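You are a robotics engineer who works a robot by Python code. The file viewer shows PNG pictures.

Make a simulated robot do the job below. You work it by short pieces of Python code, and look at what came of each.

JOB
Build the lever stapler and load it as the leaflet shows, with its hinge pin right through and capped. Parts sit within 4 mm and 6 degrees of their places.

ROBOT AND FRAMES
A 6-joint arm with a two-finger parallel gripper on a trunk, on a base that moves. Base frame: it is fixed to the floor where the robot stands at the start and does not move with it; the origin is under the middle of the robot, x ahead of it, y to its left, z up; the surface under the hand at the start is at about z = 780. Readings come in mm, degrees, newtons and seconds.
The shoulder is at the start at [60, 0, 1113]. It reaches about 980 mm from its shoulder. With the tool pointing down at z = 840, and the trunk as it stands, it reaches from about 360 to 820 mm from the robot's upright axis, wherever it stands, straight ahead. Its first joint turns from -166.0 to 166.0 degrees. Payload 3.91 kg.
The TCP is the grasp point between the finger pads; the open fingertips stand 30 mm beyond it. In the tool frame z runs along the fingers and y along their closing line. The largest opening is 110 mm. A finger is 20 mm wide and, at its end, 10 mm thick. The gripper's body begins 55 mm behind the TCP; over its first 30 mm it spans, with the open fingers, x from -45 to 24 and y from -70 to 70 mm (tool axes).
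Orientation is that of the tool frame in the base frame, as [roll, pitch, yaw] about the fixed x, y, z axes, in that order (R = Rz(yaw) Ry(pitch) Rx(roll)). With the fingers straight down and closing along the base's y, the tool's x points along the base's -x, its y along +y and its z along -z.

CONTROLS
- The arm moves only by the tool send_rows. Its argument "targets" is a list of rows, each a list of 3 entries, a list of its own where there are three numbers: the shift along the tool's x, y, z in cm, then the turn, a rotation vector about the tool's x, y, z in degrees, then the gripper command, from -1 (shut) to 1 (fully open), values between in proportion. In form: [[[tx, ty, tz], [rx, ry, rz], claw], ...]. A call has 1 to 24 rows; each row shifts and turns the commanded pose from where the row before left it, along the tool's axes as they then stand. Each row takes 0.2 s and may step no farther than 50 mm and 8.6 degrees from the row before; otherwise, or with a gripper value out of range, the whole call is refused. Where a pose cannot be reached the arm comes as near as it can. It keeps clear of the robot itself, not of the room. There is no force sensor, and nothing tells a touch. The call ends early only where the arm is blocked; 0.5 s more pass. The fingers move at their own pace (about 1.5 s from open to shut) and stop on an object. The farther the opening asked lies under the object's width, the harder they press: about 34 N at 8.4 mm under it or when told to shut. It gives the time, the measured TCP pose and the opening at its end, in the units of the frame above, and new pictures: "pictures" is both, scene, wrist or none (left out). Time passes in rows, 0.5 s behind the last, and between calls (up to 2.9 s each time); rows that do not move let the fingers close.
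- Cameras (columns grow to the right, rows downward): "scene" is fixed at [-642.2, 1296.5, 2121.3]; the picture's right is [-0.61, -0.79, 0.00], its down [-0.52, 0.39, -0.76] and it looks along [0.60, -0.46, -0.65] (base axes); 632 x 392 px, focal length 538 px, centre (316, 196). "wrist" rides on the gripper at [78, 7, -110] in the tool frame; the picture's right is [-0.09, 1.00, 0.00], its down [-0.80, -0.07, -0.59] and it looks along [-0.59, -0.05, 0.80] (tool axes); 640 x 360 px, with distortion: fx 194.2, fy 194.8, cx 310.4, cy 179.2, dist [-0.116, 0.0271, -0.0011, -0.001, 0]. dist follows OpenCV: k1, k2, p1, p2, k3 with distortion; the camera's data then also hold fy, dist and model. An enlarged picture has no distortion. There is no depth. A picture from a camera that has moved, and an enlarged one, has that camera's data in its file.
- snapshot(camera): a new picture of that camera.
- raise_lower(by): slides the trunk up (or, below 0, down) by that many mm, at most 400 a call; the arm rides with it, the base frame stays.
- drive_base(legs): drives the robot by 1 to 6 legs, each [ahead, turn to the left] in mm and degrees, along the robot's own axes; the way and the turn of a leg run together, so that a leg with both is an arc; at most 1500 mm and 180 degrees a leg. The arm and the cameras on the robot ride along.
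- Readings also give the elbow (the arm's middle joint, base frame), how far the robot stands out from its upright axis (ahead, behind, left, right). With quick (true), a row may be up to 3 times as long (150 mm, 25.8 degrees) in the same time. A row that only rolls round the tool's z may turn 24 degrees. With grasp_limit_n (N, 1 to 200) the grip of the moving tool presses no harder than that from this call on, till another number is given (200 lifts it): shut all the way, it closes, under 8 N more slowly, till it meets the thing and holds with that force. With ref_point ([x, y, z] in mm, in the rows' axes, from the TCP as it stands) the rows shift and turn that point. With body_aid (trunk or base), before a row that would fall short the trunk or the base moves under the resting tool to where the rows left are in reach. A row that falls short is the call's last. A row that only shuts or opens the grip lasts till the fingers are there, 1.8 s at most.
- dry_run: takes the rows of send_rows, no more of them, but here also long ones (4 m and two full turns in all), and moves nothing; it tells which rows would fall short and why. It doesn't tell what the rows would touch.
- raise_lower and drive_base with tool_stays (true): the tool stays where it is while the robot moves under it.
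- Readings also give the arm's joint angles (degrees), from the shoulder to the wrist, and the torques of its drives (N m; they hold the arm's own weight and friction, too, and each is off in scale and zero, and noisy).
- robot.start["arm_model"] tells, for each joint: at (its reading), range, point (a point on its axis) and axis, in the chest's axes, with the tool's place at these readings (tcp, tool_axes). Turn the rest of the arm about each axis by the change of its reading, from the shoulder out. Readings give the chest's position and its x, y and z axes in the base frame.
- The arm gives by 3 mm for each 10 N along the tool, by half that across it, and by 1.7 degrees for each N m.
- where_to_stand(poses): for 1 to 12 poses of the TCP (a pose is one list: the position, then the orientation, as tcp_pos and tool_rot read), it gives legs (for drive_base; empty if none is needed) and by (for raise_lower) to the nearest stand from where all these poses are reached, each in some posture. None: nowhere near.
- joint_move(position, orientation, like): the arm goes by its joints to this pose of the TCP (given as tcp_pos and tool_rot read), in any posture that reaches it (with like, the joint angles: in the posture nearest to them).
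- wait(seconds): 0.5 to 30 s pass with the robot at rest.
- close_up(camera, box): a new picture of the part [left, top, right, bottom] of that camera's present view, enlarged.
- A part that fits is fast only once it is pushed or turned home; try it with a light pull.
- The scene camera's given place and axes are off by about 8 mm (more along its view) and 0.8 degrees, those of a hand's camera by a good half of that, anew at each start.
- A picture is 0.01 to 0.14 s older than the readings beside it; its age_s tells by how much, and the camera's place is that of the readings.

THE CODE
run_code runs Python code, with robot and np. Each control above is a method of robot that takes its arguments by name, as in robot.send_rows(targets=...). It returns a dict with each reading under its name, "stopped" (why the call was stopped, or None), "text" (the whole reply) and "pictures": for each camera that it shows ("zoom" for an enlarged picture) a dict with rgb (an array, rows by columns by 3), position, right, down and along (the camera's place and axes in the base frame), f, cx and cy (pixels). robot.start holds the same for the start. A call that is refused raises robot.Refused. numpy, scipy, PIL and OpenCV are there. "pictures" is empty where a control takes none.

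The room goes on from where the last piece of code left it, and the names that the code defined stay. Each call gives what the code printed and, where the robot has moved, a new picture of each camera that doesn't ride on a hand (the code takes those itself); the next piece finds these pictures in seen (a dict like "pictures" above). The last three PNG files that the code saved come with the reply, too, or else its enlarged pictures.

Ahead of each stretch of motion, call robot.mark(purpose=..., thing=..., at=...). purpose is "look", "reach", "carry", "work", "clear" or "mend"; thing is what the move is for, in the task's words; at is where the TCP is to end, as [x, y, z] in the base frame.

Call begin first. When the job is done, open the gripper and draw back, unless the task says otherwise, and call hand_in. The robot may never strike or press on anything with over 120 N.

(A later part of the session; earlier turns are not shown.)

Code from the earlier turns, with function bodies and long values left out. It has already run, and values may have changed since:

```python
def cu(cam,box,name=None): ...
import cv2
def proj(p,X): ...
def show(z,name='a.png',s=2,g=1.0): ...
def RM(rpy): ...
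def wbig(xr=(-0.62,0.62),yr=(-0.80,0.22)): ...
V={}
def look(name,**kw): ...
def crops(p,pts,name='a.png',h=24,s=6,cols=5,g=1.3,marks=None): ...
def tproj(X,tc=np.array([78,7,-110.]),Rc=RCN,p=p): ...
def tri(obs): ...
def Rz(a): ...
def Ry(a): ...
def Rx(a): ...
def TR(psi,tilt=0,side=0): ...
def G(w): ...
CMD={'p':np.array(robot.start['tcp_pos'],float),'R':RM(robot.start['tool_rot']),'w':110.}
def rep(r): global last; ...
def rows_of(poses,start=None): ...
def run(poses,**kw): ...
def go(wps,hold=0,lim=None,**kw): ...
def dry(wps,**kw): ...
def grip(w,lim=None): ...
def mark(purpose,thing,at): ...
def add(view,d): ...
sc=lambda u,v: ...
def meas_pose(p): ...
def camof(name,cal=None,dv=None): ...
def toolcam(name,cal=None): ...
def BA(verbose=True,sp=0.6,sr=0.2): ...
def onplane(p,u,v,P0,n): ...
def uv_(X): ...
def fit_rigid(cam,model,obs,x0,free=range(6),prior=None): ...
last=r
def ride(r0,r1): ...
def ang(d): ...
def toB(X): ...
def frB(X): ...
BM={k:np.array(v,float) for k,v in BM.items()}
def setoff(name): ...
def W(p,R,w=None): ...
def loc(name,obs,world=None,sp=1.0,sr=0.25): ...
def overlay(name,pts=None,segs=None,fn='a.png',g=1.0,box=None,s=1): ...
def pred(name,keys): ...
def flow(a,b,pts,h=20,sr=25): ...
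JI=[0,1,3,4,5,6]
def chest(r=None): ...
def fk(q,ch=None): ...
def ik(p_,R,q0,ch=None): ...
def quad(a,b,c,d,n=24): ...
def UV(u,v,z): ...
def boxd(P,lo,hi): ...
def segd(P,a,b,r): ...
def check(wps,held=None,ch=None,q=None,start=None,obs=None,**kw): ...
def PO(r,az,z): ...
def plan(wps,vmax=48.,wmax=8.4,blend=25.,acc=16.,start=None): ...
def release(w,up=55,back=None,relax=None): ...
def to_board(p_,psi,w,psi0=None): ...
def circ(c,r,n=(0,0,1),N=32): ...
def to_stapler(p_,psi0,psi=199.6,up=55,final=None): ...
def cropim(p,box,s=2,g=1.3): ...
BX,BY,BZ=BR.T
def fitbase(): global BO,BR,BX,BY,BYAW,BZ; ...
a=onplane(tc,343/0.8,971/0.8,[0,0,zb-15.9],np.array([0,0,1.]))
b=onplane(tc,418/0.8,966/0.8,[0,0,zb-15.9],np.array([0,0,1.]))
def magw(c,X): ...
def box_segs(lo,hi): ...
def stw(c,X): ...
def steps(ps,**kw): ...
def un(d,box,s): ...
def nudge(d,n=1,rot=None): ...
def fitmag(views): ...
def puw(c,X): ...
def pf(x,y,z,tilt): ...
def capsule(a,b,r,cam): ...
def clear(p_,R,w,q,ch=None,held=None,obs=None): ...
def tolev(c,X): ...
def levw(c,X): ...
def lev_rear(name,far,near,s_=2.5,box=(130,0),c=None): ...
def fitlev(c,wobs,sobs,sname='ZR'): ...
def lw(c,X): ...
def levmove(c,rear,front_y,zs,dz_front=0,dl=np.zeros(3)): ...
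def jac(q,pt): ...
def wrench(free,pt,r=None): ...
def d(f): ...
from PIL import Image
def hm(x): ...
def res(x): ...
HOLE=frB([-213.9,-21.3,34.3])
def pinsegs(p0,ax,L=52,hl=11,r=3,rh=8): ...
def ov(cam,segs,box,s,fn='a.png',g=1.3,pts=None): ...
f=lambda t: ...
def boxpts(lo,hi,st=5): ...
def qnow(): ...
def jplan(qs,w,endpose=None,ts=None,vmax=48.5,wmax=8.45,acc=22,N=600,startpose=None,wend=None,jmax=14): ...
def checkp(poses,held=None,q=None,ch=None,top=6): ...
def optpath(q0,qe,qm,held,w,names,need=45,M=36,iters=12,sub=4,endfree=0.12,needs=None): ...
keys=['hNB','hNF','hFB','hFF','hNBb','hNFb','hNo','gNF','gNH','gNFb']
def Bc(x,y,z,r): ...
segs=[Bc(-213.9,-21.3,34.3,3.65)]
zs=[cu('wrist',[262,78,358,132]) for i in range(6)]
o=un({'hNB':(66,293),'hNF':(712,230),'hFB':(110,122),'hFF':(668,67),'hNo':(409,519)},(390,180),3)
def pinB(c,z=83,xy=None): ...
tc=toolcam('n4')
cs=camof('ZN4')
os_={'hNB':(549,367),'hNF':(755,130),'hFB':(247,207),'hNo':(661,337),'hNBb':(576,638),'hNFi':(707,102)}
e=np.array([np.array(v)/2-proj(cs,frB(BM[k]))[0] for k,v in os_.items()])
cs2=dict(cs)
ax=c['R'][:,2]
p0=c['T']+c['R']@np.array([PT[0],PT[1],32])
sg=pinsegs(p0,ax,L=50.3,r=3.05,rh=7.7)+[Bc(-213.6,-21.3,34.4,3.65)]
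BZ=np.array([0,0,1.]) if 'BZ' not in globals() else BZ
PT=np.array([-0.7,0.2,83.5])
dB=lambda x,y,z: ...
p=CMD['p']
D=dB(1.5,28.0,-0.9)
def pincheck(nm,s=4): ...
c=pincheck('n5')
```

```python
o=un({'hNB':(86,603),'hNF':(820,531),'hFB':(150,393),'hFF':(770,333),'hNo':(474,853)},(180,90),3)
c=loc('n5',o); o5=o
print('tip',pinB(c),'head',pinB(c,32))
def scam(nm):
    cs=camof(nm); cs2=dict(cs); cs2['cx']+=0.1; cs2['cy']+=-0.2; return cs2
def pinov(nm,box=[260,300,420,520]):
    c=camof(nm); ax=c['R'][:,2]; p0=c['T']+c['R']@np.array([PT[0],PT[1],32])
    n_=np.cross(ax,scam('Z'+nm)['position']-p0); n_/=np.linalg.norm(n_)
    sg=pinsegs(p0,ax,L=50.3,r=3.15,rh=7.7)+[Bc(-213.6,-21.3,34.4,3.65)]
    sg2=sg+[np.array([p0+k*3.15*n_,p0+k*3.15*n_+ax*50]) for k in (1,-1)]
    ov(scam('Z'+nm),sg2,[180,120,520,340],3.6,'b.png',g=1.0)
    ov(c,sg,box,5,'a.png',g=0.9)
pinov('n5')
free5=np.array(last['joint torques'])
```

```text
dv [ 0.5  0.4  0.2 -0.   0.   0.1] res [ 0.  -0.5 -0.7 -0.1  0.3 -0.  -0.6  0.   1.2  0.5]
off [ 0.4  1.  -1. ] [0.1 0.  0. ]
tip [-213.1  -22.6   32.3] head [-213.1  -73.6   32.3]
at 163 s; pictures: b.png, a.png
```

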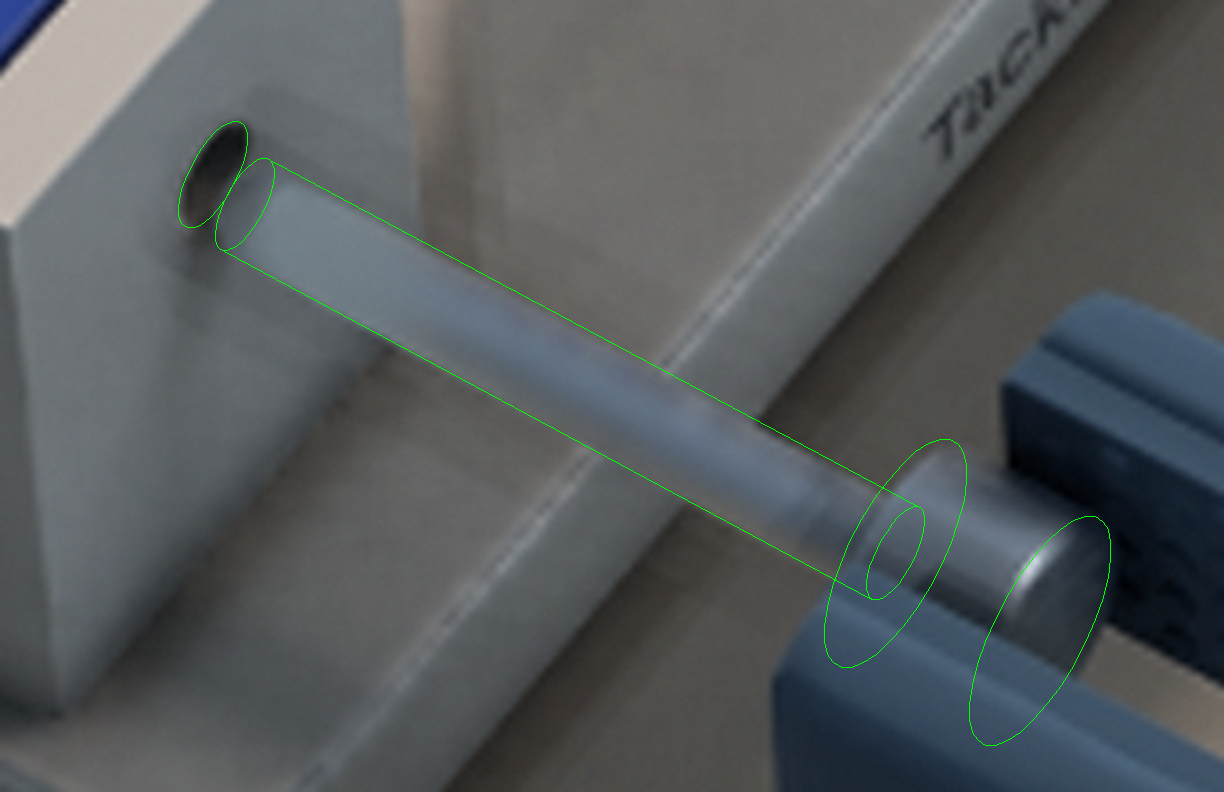

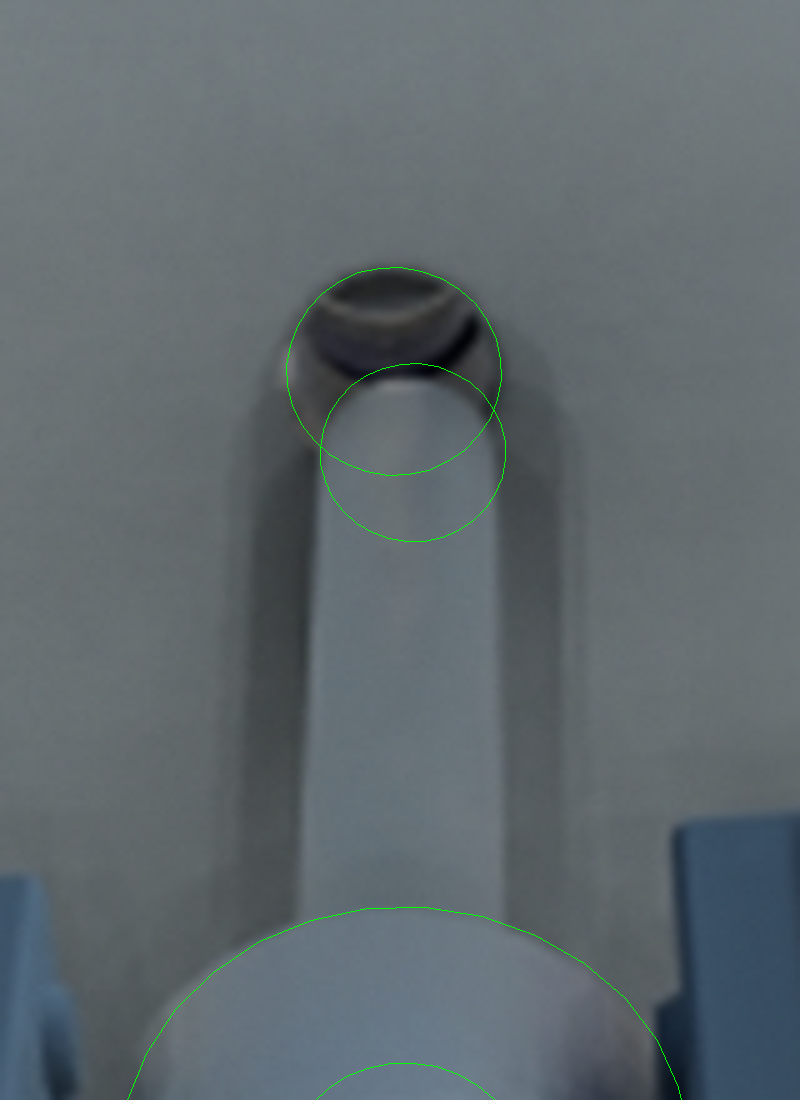

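```python
def track(a,b,oa,sr=14,h=14):
    # template-track block corners from view a to b around the prediction
    ca,cb=camof(a),camof(b); A=cv2.cvtColor(V[a]['rgb'],cv2.COLOR_RGB2GRAY).astype(np.float32); B=cv2.cvtColor(V[b]['rgb'],cv2.COLOR_RGB2GRAY).astype(np.float32)
    out={}
    for k,uv in oa.items():
        if k=='hNo': continue
        pb=proj(cb,frB(BM[k]))[0]
        Tm=cv2.getRectSubPix(A,(2*h+1,2*h+1),tuple(map(float,uv))); S=cv2.getRectSubPix(B,(2*(h+sr)+1,)*2,tuple(map(float,pb)))
        Tm=cv2.resize(Tm,None,fx=4,fy=4,interpolation=cv2.INTER_CUBIC); S=cv2.resize(S,None,fx=4,fy=4,interpolation=cv2.INTER_CUBIC)
        m=cv2.matchTemplate(S,Tm,cv2.TM_CCOEFF_NORMED); _,mx,_,l=cv2.minMaxLoc(m)
        if mx>0.8: out[k]=pb+np.array(l)/4-sr
        else: print('lost',k,mx)
    return out
r=nudge(dB(-0.45,0.0,2.1))
c=pincheck('n6'); o6=track('n5','n6',o5,h=9); c=loc('n6',o6)
print('tip',pinB(c),'head',pinB(c,32)); pinov('n6')
```

```text
t 163.0 tcp [165.8, 781.7, 833.2] d [ 0.1  1.6 -0.7] rot [-93.1, -89.8, -67.2] drot [ 0.2  0.1 -0.1] w 14.4 stop None
   q [-31.7, 82.5, 0.0, 92.1, -92.8, 89.7, -5.2] tq [0.27, -22.18, -1.24, -1.99, -0.11, 1.13, -0.26] chest [97.0, 199.3, 1182.0]
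tip(meas) [-213.6  -22.5   35.2]
{'hNB': [214.0, 307.9], 'hNF': [456.0, 284.7], 'hFB': [234.6, 236.4], 'hFF': [439.0, 216.7], 'hNo': [343.2, 390.9]}
dv [ 0.2  0.2 -1.6 -0.1  0.  -0. ] res [ 0.2  0.6 -0.3 -0.4  0.4 -0.3 -0.2  0.2]
off [ 0.7  1.2 -1.8] [-0.1  0.   0.1]
tip [-213.7  -22.3   33.5] head [-213.7  -73.3   33.5]
at 163 s; pictures: scene, b.png, a.png
```

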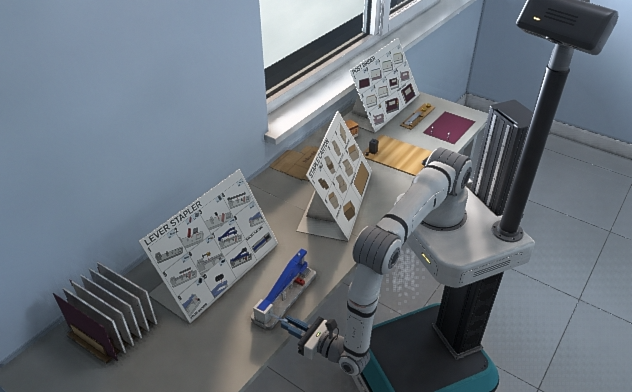

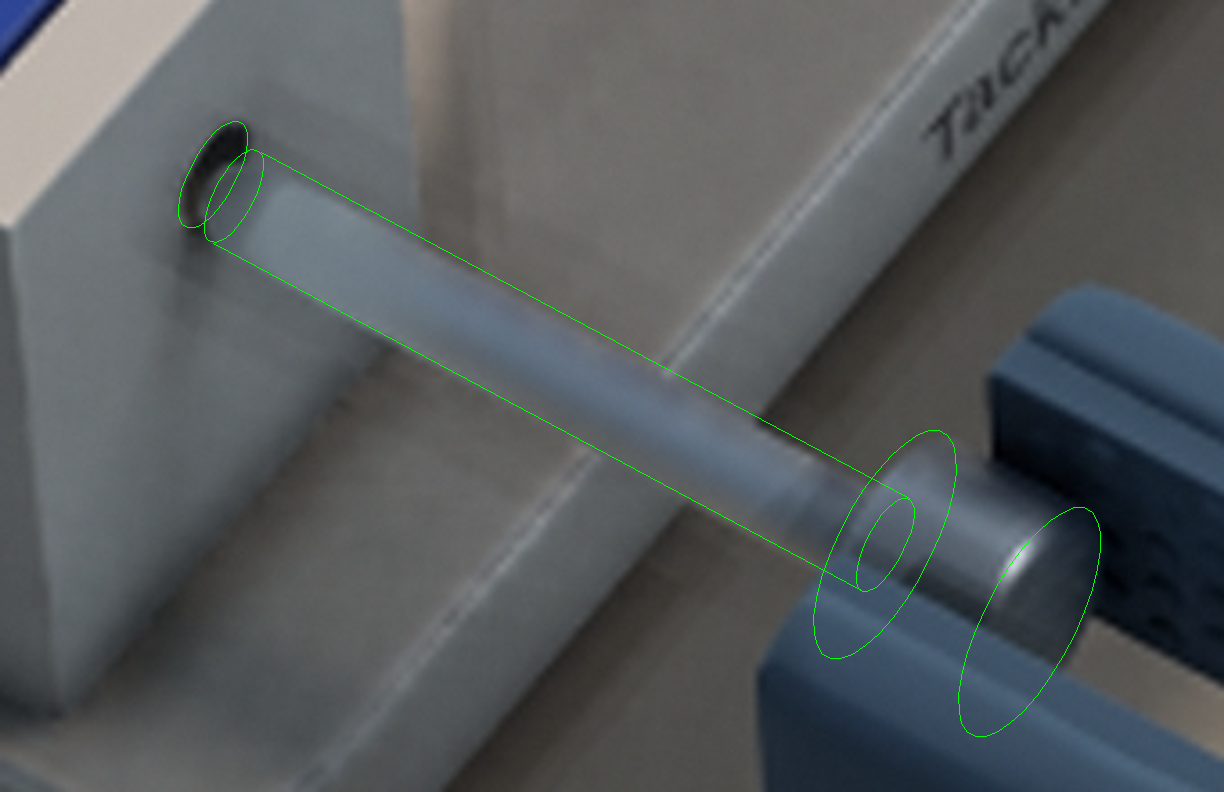

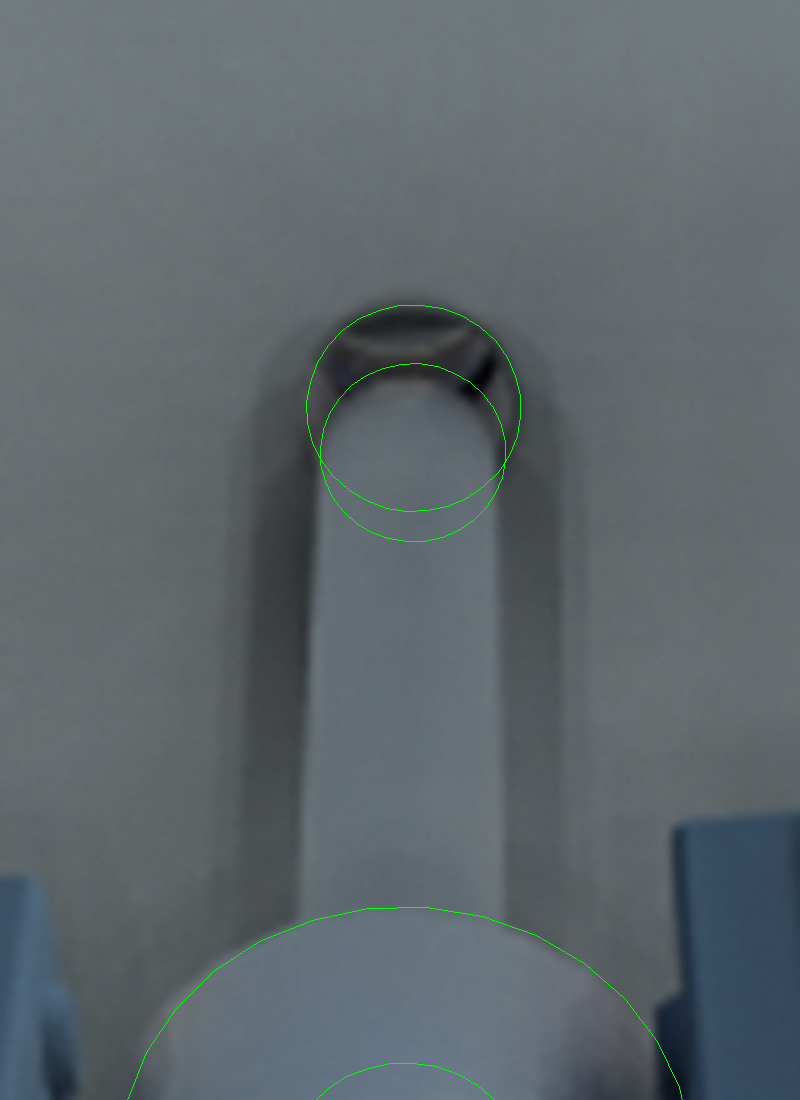

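```python
mark('work','hinge pin',HOLE-BY*32)
free6=np.array(last['joint torques'])
p=CMD['p']
r=run([(p+dB(0.1,0.2,0.9),CMD['R'],0),(p+dB(0.1,2.5,1.0),CMD['R'],0),(p+dB(0.1,5.5,1.0),CMD['R'],0)])
c=pincheck('n7'); o7=track('n6','n7',o6,h=9); c=loc('n7',o7)
print('tip',pinB(c),'head',pinB(c,32)); pinov('n7')
d(wrench)
fr=(free5+free6)/2
print(wrench(fr,c['T']+c['R']@PT))
```

```text
t 164.0 tcp [171.0, 783.2, 835.2] d [0.1 1.3 0.3] rot [-146.5, -89.7, -13.5] drot [0.1 0.3 0.2] w 14.4 stop None
   q [-31.1, 82.1, 0.0, 92.4, -93.4, 89.4, -5.3] tq [0.93, -22.37, -0.74, -1.78, -0.23, 1.7, -0.14] chest [97.1, 199.5, 1182.0]
tip(meas) [-213.7  -17.1   36.4]
{'hNB': [212.8, 326.7], 'hNF': [459.4, 303.0], 'hFB': [233.7, 249.6], 'hFF': [441.6, 229.6], 'hNo': [344.5, 410.0]}
lost hNB 0.7596279382705688
dv [-0.   0.3 -0.9 -0.   0.1 -0. ] res [-0.2 -0.1  0.2 -0.  -0.   0.3]
off [ 0.3  1.5 -0.4] [-0.1  0.5  0. ]
tip [-214.   -17.    35.3] head [-214.   -68.    35.7]
----- wrench
r COPY: TO_BOOL: POP_JUMP_IF_TRUE:to L1 POP_TOP: last =>r np .array + NULL|self r 'joint angles' [] CALL1 JI [] =>q np .array + NULL|self r 'joint torques' [] CALL1 JI [] free - =>dt jac + NULL LOAD_FAST_LOAD_FAST:q, pt CALL2 =>Jm np .array + NULL|self BUILD_LIST: (0.5, 0.7, 0.5, 0.08, 0.1, 0.06) LIST_EXTEND: CALL1 =>sg np .vstack + NULL|self Jm .T sg None None BUILD_SLICE: None BUILD_TUPLE: [] / np .diag + NULL|self 0.03333333333333333 BUILD_LIST: 3 * 1.0 BUILD_LIST: 3 * + CALL1 BUILD_LIST: CALL1 =>A np .linalg .lstsq + NULL|self A np .r_ LOAD_FAST_LOAD_FAST:dt, sg / np .zeros + NULL|self 6 CALL1 BUILD_TUPLE: [] None ('rcond',) CALL_KW: 0 [] =>w np .printoptions + NULL|self 2 ('precision',) CALL_KW: BEFORE_WITH: POP_TOP: print + NULL 'force by arm (base-local)' w None 3 BINARY_SLICE: BR @ 'moment' w 3 None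 BINARY_SLICE: BR @ CALL4 POP_TOP: None None None CALL2 POP_TOP: RETURN_CONST:None PUSH_EXC_INFO: WITH_EXCEPT_START: TO_BOOL: POP_JUMP_IF_TRUE:to L2 RERAISE: POP_TOP: POP_EXCEPT: POP_TOP: POP_TOP: RETURN_CONST:None COPY: POP_EXCEPT: RERAISE:
Traceback (most recent call last):
  File "code137", line 9, in <module>
    print(wrench(fr,c['T']+c['R']@PT))
          ~~~~~~^^^^^^^^^^^^^^^^^^^^^
  File "code107", line 8, in wrench
    r=r or last;q=np.array(r['joint angles'])[JI];dt=np.array(r['joint torques'])[JI]-free
                                                     ~~~~~~~~~~~~~~~~~~~~~~~~~~~~~~~~^~~~~
ValueError: operands could not be broadcast together with shapes (6,) (7,)
at 164 s; pictures: scene, b.png, a.png
```

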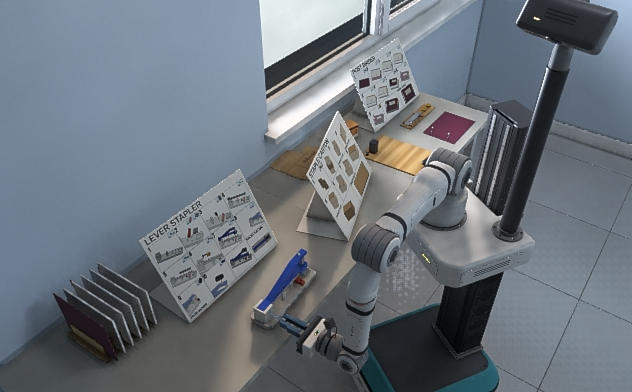

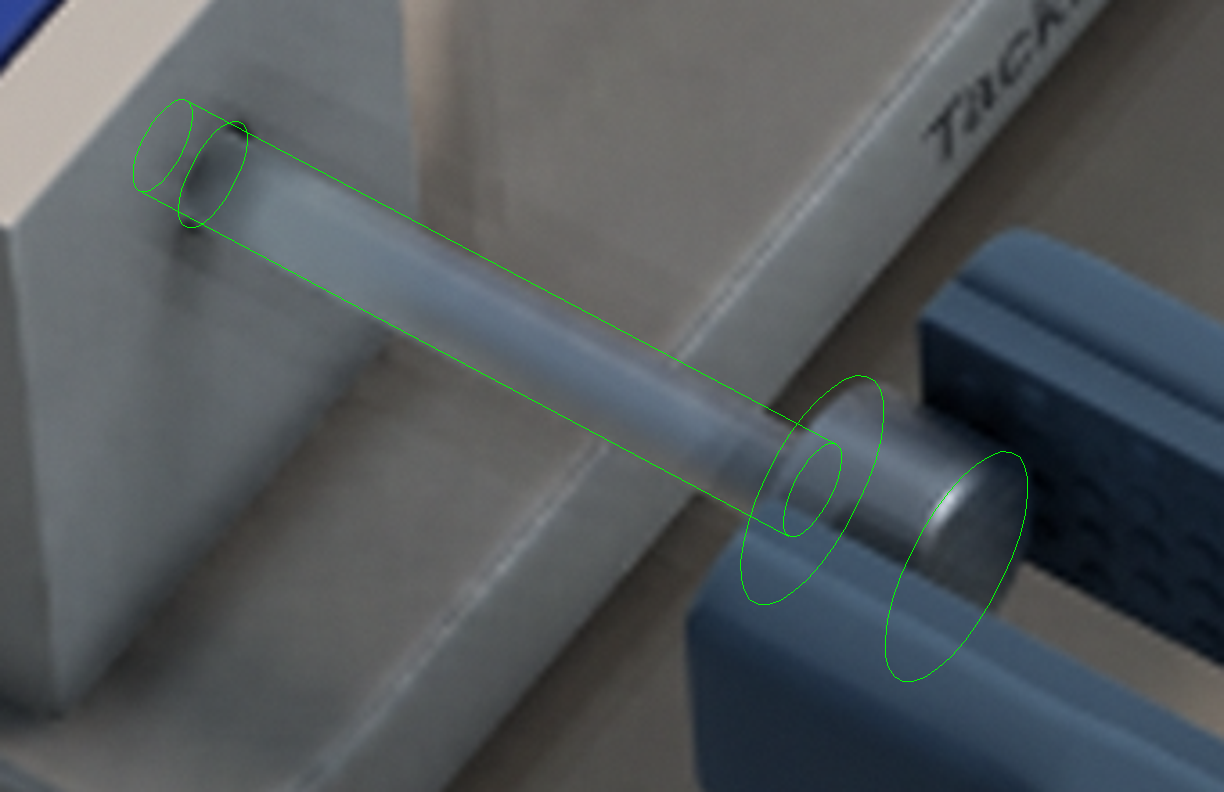

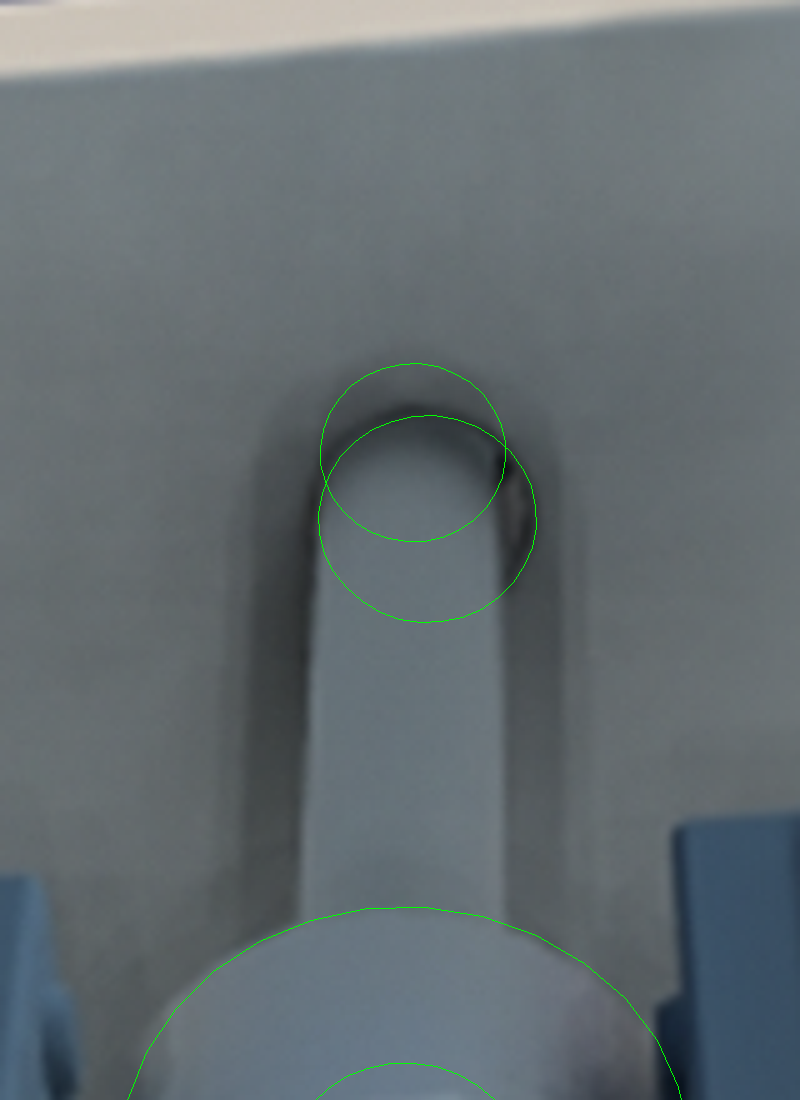

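```python
fr=((free5+free6)/2)[JI]
wrench(fr,c['T']+c['R']@PT)
p=CMD['p']
r=run([(p+dB(0.3,1.0,-1.3),CMD['R'],0),(p+dB(0.3,4,-1.4),CMD['R'],0),(p+dB(0.3,7,-1.4),CMD['R'],0),(p+dB(0.3,10,-1.4),CMD['R'],0),(p+dB(0.3,13,-1.4),CMD['R'],0)])
c=pincheck('n8'); o7['hNB']=proj(camof('n7'),frB(BM['hNB']))[0]; o8=track('n7','n8',o7,h=9); c=loc('n8',o8)
print('tip',pinB(c),'head',pinB(c,32)); pinov('n8',box=[260,360,420,580])
wrench(fr,c['T']+c['R']@PT)
```

```text
force by arm (base-local) [1.35 0.74 1.96] moment [-0.01  0.09  0.39]
t 165.2 tcp [181.3, 787.4, 832.9] d [-1.9  1.4 -0.6] rot [-44.1, -89.8, -116.0] drot [ 0.2 -0.1  0.1] w 14.4 stop None
   q [-29.7, 82.6, 0.0, 91.7, -94.8, 89.7, -5.5] tq [0.66, -21.66, -1.22, -1.79, -0.31, 0.92, -0.07] chest [96.9, 199.3, 1182.0]
tip(meas) [-214.    -5.6   35. ]
{'hNB': [206.1, 342.5], 'hNF': [466.9, 317.0], 'hFB': [229.0, 261.4], 'hFF': [446.5, 240.1], 'hNo': [345.4, 429.7]}
dv [-0.2 -0.1 -0.4 -0.2 -0.  -0. ] res [ 0.2 -1.8  0.8 -0.5 -0.3  0.5 -0.5  3.4]
off [-1.6  1.3 -0.7] [ 0.  -0.1 -0.1]
tip [-214.    -5.9   34.6] head [-214.1  -56.9   34.4]
force by arm (base-local) [ 0.87  0.51 -0.05] moment [-0.19  0.16  0.41]
at 165 s; pictures: scene, b.png, a.png
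```

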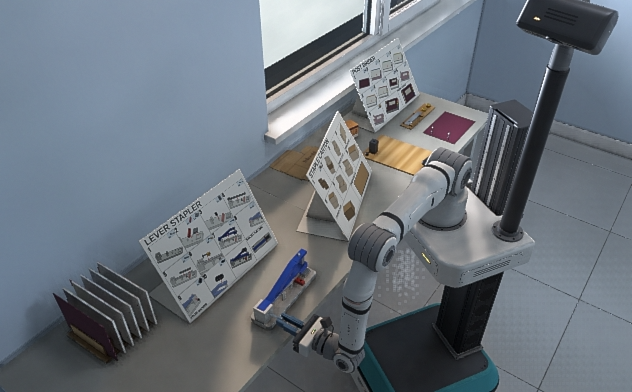

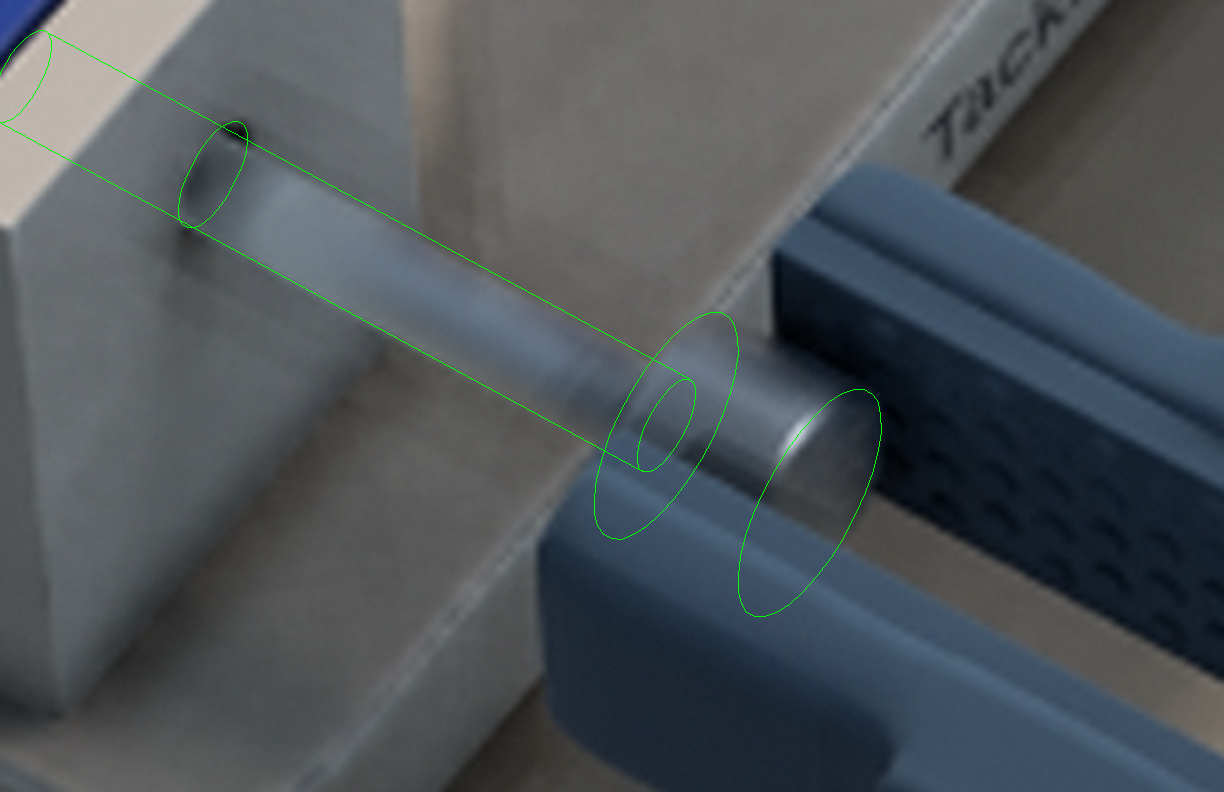

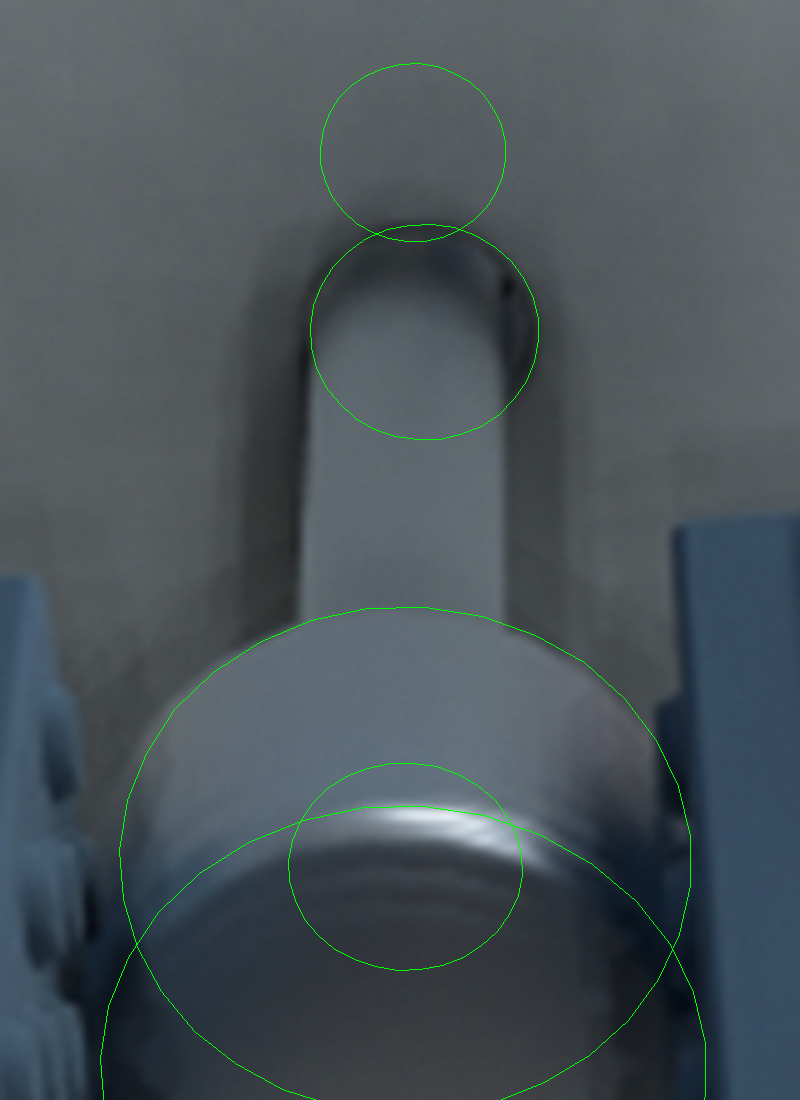

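```python
fr8=np.array(last['joint torques'])[JI]
p=CMD['p']
r=run([(p+dB(0.45,y,0),CMD['R'],0) for y in (4,9,13,16,19,22,25)])
c=pincheck('n9'); o9=track('n8','n9',{k:proj(camof('n8'),frB(BM[k]))[0] for k in ['hNB','hNF','hFB','hFF']},h=9); c=loc('n9',o9)
print('tip',pinB(c),'head',pinB(c,32)); 
ov(c,[Bc(-213.6,-21.3,34.4,3.65)],[150,200,560,580],3,'a.png',g=1.1,pts=[frB(BM[k]) for k in keys])
show(V['Zn9'],'b.png',s=2,g=1.1)
wrench(fr,c['T']+c['R']@PT)
```

```text
t 166.9 tcp [205.7, 795.9, 832.6] d [-1.2  1.9 -0.9] rot [-62.9, -89.8, -97.3] drot [ 0.2 -0.  -0. ] w 14.4 stop None
   q [-26.6, 82.6, 0.0, 91.4, -97.9, 89.3, -5.8] tq [0.36, -21.5, -0.68, -2.36, -0.17, 1.1, -0.16] chest [97.0, 199.4, 1182.0]
tip(meas) [-213.8   20.6   34.5]
{'hNB': [184.3, 408.2], 'hNF': [481.3, 380.6], 'hFB': [214.0, 305.0], 'hFF': [456.4, 282.2], 'hNo': [342.8, 503.4]}
dv [-0.7 -0.4 -0.1  0.   0.1 -0.1] res [-0.4  0.7  0.  -1.  -0.  -1.   0.6  4.6]
off [-0.9  1.5 -0.6] [ 0.1  0.1 -0.1]
tip [-213.5   19.8   34.3] head [-213.6  -31.2   34.4]
force by arm (base-local) [-0.6  -0.27 -0.86] moment [ 0.2   0.07 -0.17]
at 167 s; pictures: scene, a.png, b.png
```

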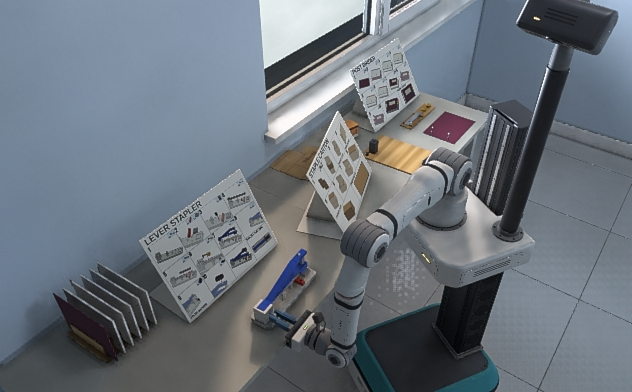

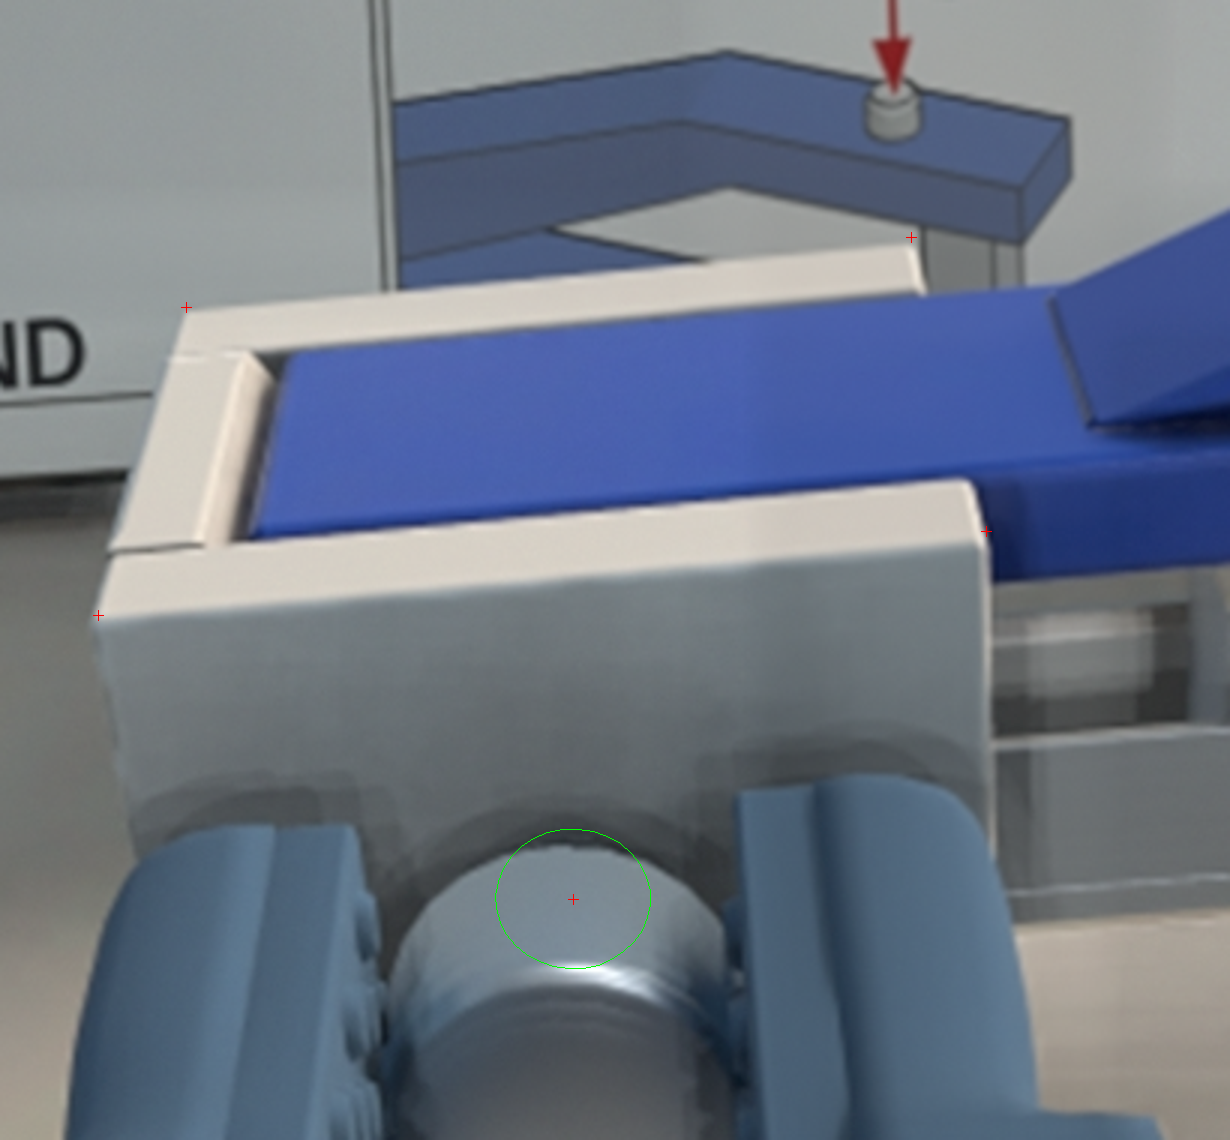

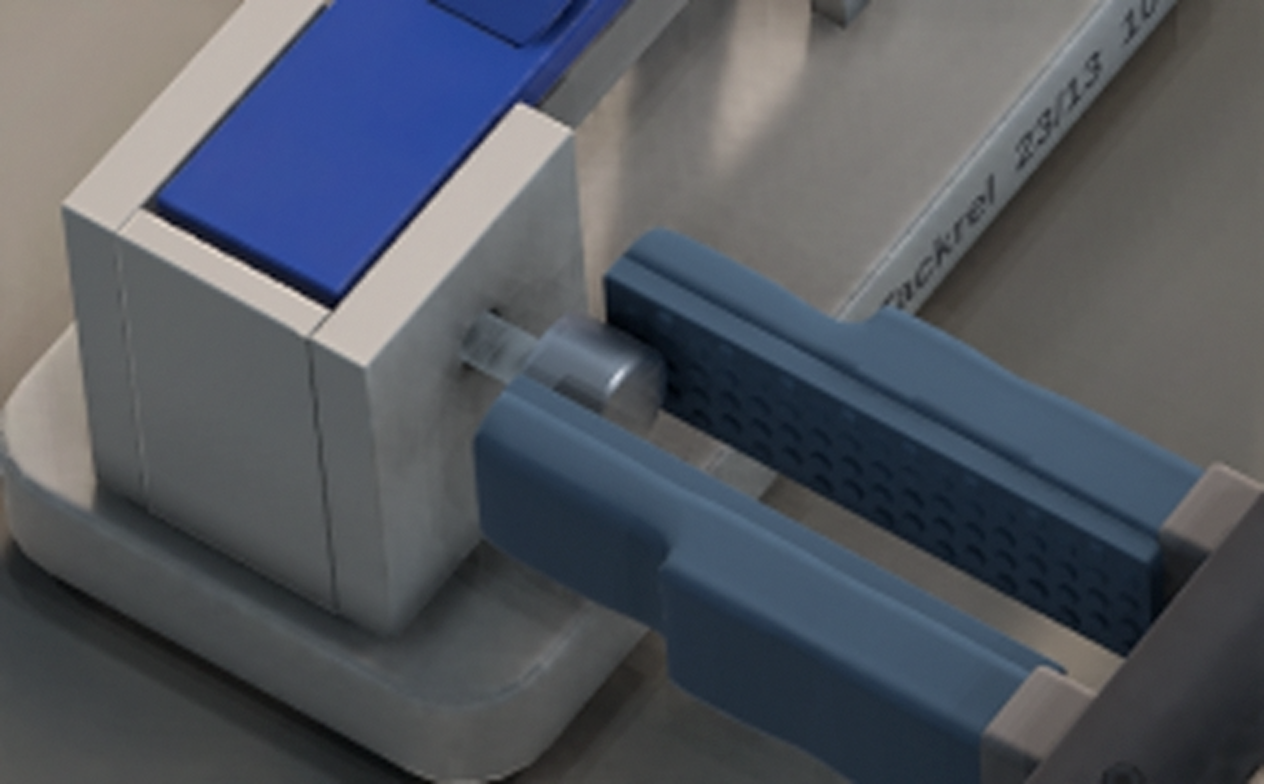

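```python
fr9=(np.array(last['joint torques'])[JI]+fr8)/2
p=CMD['p']
r=run([(p+dB(0,y,0),CMD['R'],0) for y in (3.5,7,9.3,10.6)])
c=pincheck('n10'); o10=track('n9','n10',{k:proj(camof('n9'),frB(BM[k]))[0] for k in ['hNB','hFB','hFF']},h=9); c=loc('n10',o10)
print('tip',pinB(c),'head',pinB(c,32)); 
ov(c,None,[150,200,560,580],3,'a.png',g=1.1,pts=[frB(BM[k]) for k in keys])
V['Zn10b']=cu('scene',[247,298,289,328]); show(V['Zn10b'],'b.png',s=2,g=1.1)
wrench(fr9,c['T']+c['R']@PT)
print(flow('Zn9','Zn10',[(32,103),(183,183),(286,65),(20,265)]))
```

```text
t 167.9 tcp [214.5, 798.9, 833.4] d [-2.4  1.3 -0.1] rot [-43.3, -89.7, -116.8] drot [ 0.3 -0.1  0.1] w 14.4 stop None
   q [-25.5, 82.7, 0.0, 91.0, -99.0, 89.1, -6.1] tq [2.97, -21.87, -1.53, -3.01, -0.47, 0.87, -0.22] chest [94.6, 200.6, 1182.8]
tip(meas) [-213.6   29.2   35. ]
{'hNB': [175.5, 437.1], 'hNF': [485.8, 408.9], 'hFB': [208.0, 325.5], 'hFF': [459.2, 302.4], 'hNo': [341.1, 535.1]}
dv [-0.8  0.1 -0.1  0.4  0.5 -0.1] res [-0.2 -0.4 -0.5 -0.5  0.8  6.4]
off [-2.9  1.1 -0.3] [ 0.5  0.4 -0.1]
tip [-213.7   28.4   34.4] head [-213.9  -22.6   34.6]
force by arm (base-local) [-1.91  6.02 -1.02] moment [ 0.18 -0.11 -0.32]
Traceback (most recent call last):
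  File "code140", line 9, in <module>
    print(flow('Zn9','Zn10',[(32,103),(183,183),(286,65),(20,265)]))
          ~~~~^^^^^^^^^^^^^^^^^^^^^^^^^^^^^^^^^^^^^^^^^^^^^^^^^^^^^
  File "code25", line 8, in flow
    for k,(u,v) in pts.items():
                   ^^^^^^^^^
AttributeError: 'list' object has no attribute 'items'
at 168 s; pictures: scene, a.png, b.png
```

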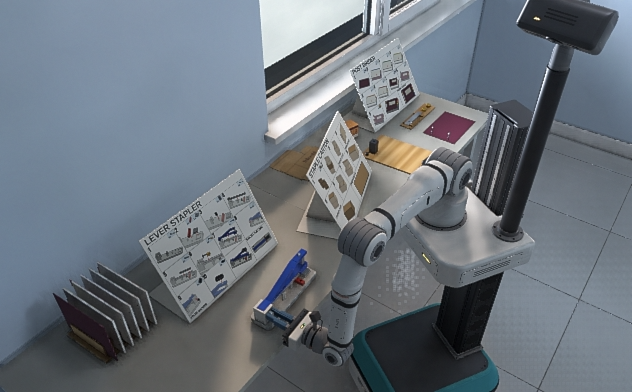

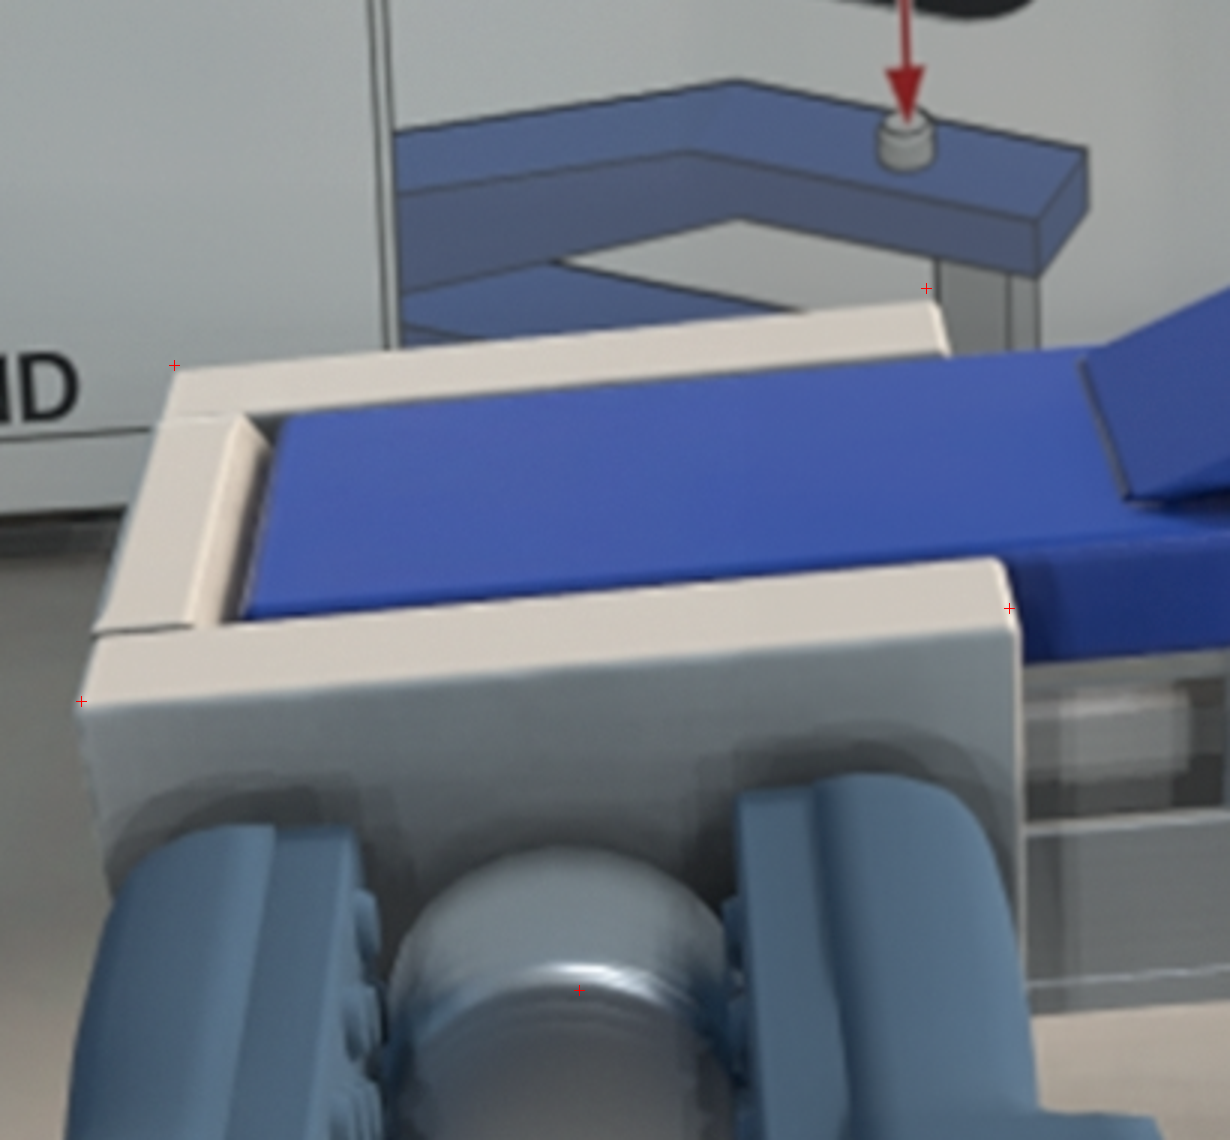

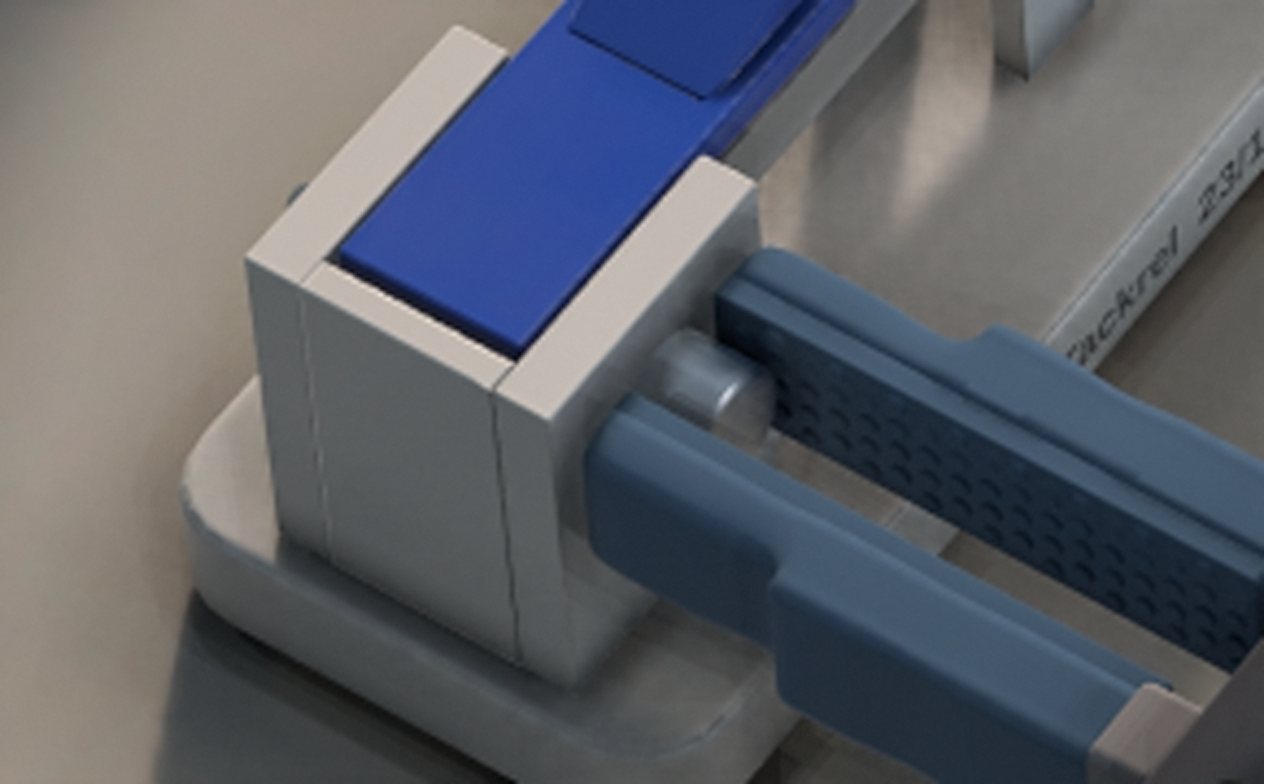

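```python
print(flow('Zn9','Zn10',{'a':(32,103),'b':(183,183),'c':(286,65),'d':(20,265),'hl':(309,191)},h=12,sr=60))
o=un({'hNB':(78,711),'hNF':(1020,625),'hFB':(176,371),'hFF':(936,299)},(150,200),3)
c=loc('n10',o); print('tip',pinB(c),'head',pinB(c,32))
o=un({'hNB':(96,620),'hNF':(988,541),'hFB':(186,311),'hFF':(914,243)},(150,200),3)
c9=loc('n9',o); print('tip',pinB(c9),'head',pinB(c9,32))
o=un({'hNB':(78,711),'hNF':(1020,625),'hFB':(176,371),'hFF':(936,299)},(150,200),3)
c=loc('n10',o)
ax=c['R'][:,2]; p0=c['T']+c['R']@np.array([PT[0],PT[1],32])
sg=pinsegs(p0,ax,L=50.3,r=3.15,rh=7.7)+[Bc(-213.6,-21.3,34.4,7.7)]
a=ov(scam('Zn10b'),None,[270,130,420,250],8,None,g=1.1); b=ov(scam('Zn10b'),sg,[270,130,420,250],8,None,g=1.1)
Image.fromarray(np.vstack([a,b])).save('a.png')
ov(scam('Zn10b'),sg+[Bc(-213.6,29.8,34.4,2.2)],[110,60,200,130],10,'b.png',g=1.0);
```

```text
Traceback (most recent call last):
  File "code141", line 1, in <module>
    print(flow('Zn9','Zn10',{'a':(32,103),'b':(183,183),'c':(286,65),'d':(20,265),'hl':(309,191)},h=12,sr=60))
          ~~~~^^^^^^^^^^^^^^^^^^^^^^^^^^^^^^^^^^^^^^^^^^^^^^^^^^^^^^^^^^^^^^^^^^^^^^^^^^^^^^^^^^^^^^^^^^^^^^^
  File "code25", line 11, in flow
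    m=cv2.matchTemplate(s,t_,cv2.TM_CCOEFF_NORMED);j,i=np.unravel_index(m.argmax(),m.shape)
cv2.error: OpenCV(4.12.0) /io/opencv/modules/imgproc/src/templmatch.cpp:1179: error: (-215:Assertion failed) _img.size().height <= _templ.size().height && _img.size().width <= _templ.size().width in function 'matchTemplate'
at 168 s; pictures: none, as the robot has not moved
```

```python
print(flow('Zn9','Zn10',{'a':(32,103),'b':(183,183),'c':(286,65),'d':(30,275)},h=12,sr=8))
print(flow('Zn9','Zn10',{'hl':(309,191)},h=12,sr=60))
o=un({'hNB':(96,620),'hNF':(988,541),'hFB':(186,311),'hFF':(914,243)},(150,200),3)
c9=loc('n9',o); print('tip',pinB(c9),'head',pinB(c9,32))
o=un({'hNB':(78,711),'hNF':(1020,625),'hFB':(176,371),'hFF':(936,299)},(150,200),3)
c=loc('n10',o); print('tip',pinB(c),'head',pinB(c,32))
ax=c['R'][:,2]; p0=c['T']+c['R']@np.array([PT[0],PT[1],32])
sg=pinsegs(p0,ax,L=50.3,r=3.15,rh=7.7)+[Bc(-213.6,-21.3,34.4,7.7)]
a=ov(scam('Zn10b'),None,[280,140,420,240],8,None,g=1.1); b=ov(scam('Zn10b'),sg,[280,140,420,240],8,None,g=1.1)
Image.fromarray(np.vstack([a,b])).save('a.png')
ov(scam('Zn10b'),sg+[Bc(-213.6,29.8,34.4,2.2)],[110,60,200,130],10,'b.png',g=1.0);
cs=scam('Zn10b'); print(proj(cs,[frB([-213.6,0,34.4]),frB([-213.6,1,34.4])]))
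```

```text
a -0.0 0.0 1.0; b -0.3 0.1 0.97; c -0.0 -0.0 1.0; d 0.0 -0.0 1.0; 
{'a': (np.float64(31.995868966914713), np.float64(103.04196741059422)), 'b': (np.float64(182.67567193508148), np.float64(183.1407034099102)), 'c': (np.float64(285.9761781617999), np.float64(64.96259114518762)), 'd': (np.float64(30.02184717170894), np.float64(274.9862853465602))}
hl -36.8 -17.0 0.99; 
{'hl': (np.float64(272.2483493089676), np.float64(173.9636414386332))}
dv [ 0.1 -0.3 -0.2 -0.1  0.  -0. ] res [-0.   0.3 -0.1 -0.5  0.1 -0.   0.1  0.2]
off [-10.1  -2.   -0.6] [-0.   0.1  0. ]
tip [-213.5   20.7   34.2] head [-213.4  -30.3   34.3]
dv [ 1.   0.7 -0.5 -0.   0.2 -0. ] res [ 0.3 -0.2 -0.4 -0.2  0.1 -0.  -0.   0.4]
off [-1.   1.7 -0.7] [0.1 0.1 0. ]
tip [-213.9   30.4   34.2] head [-213.9  -20.6   34.3]
[[255.6 154.3]
 [252.1 152.4]]
at 168 s; pictures: a.png, b.png
```

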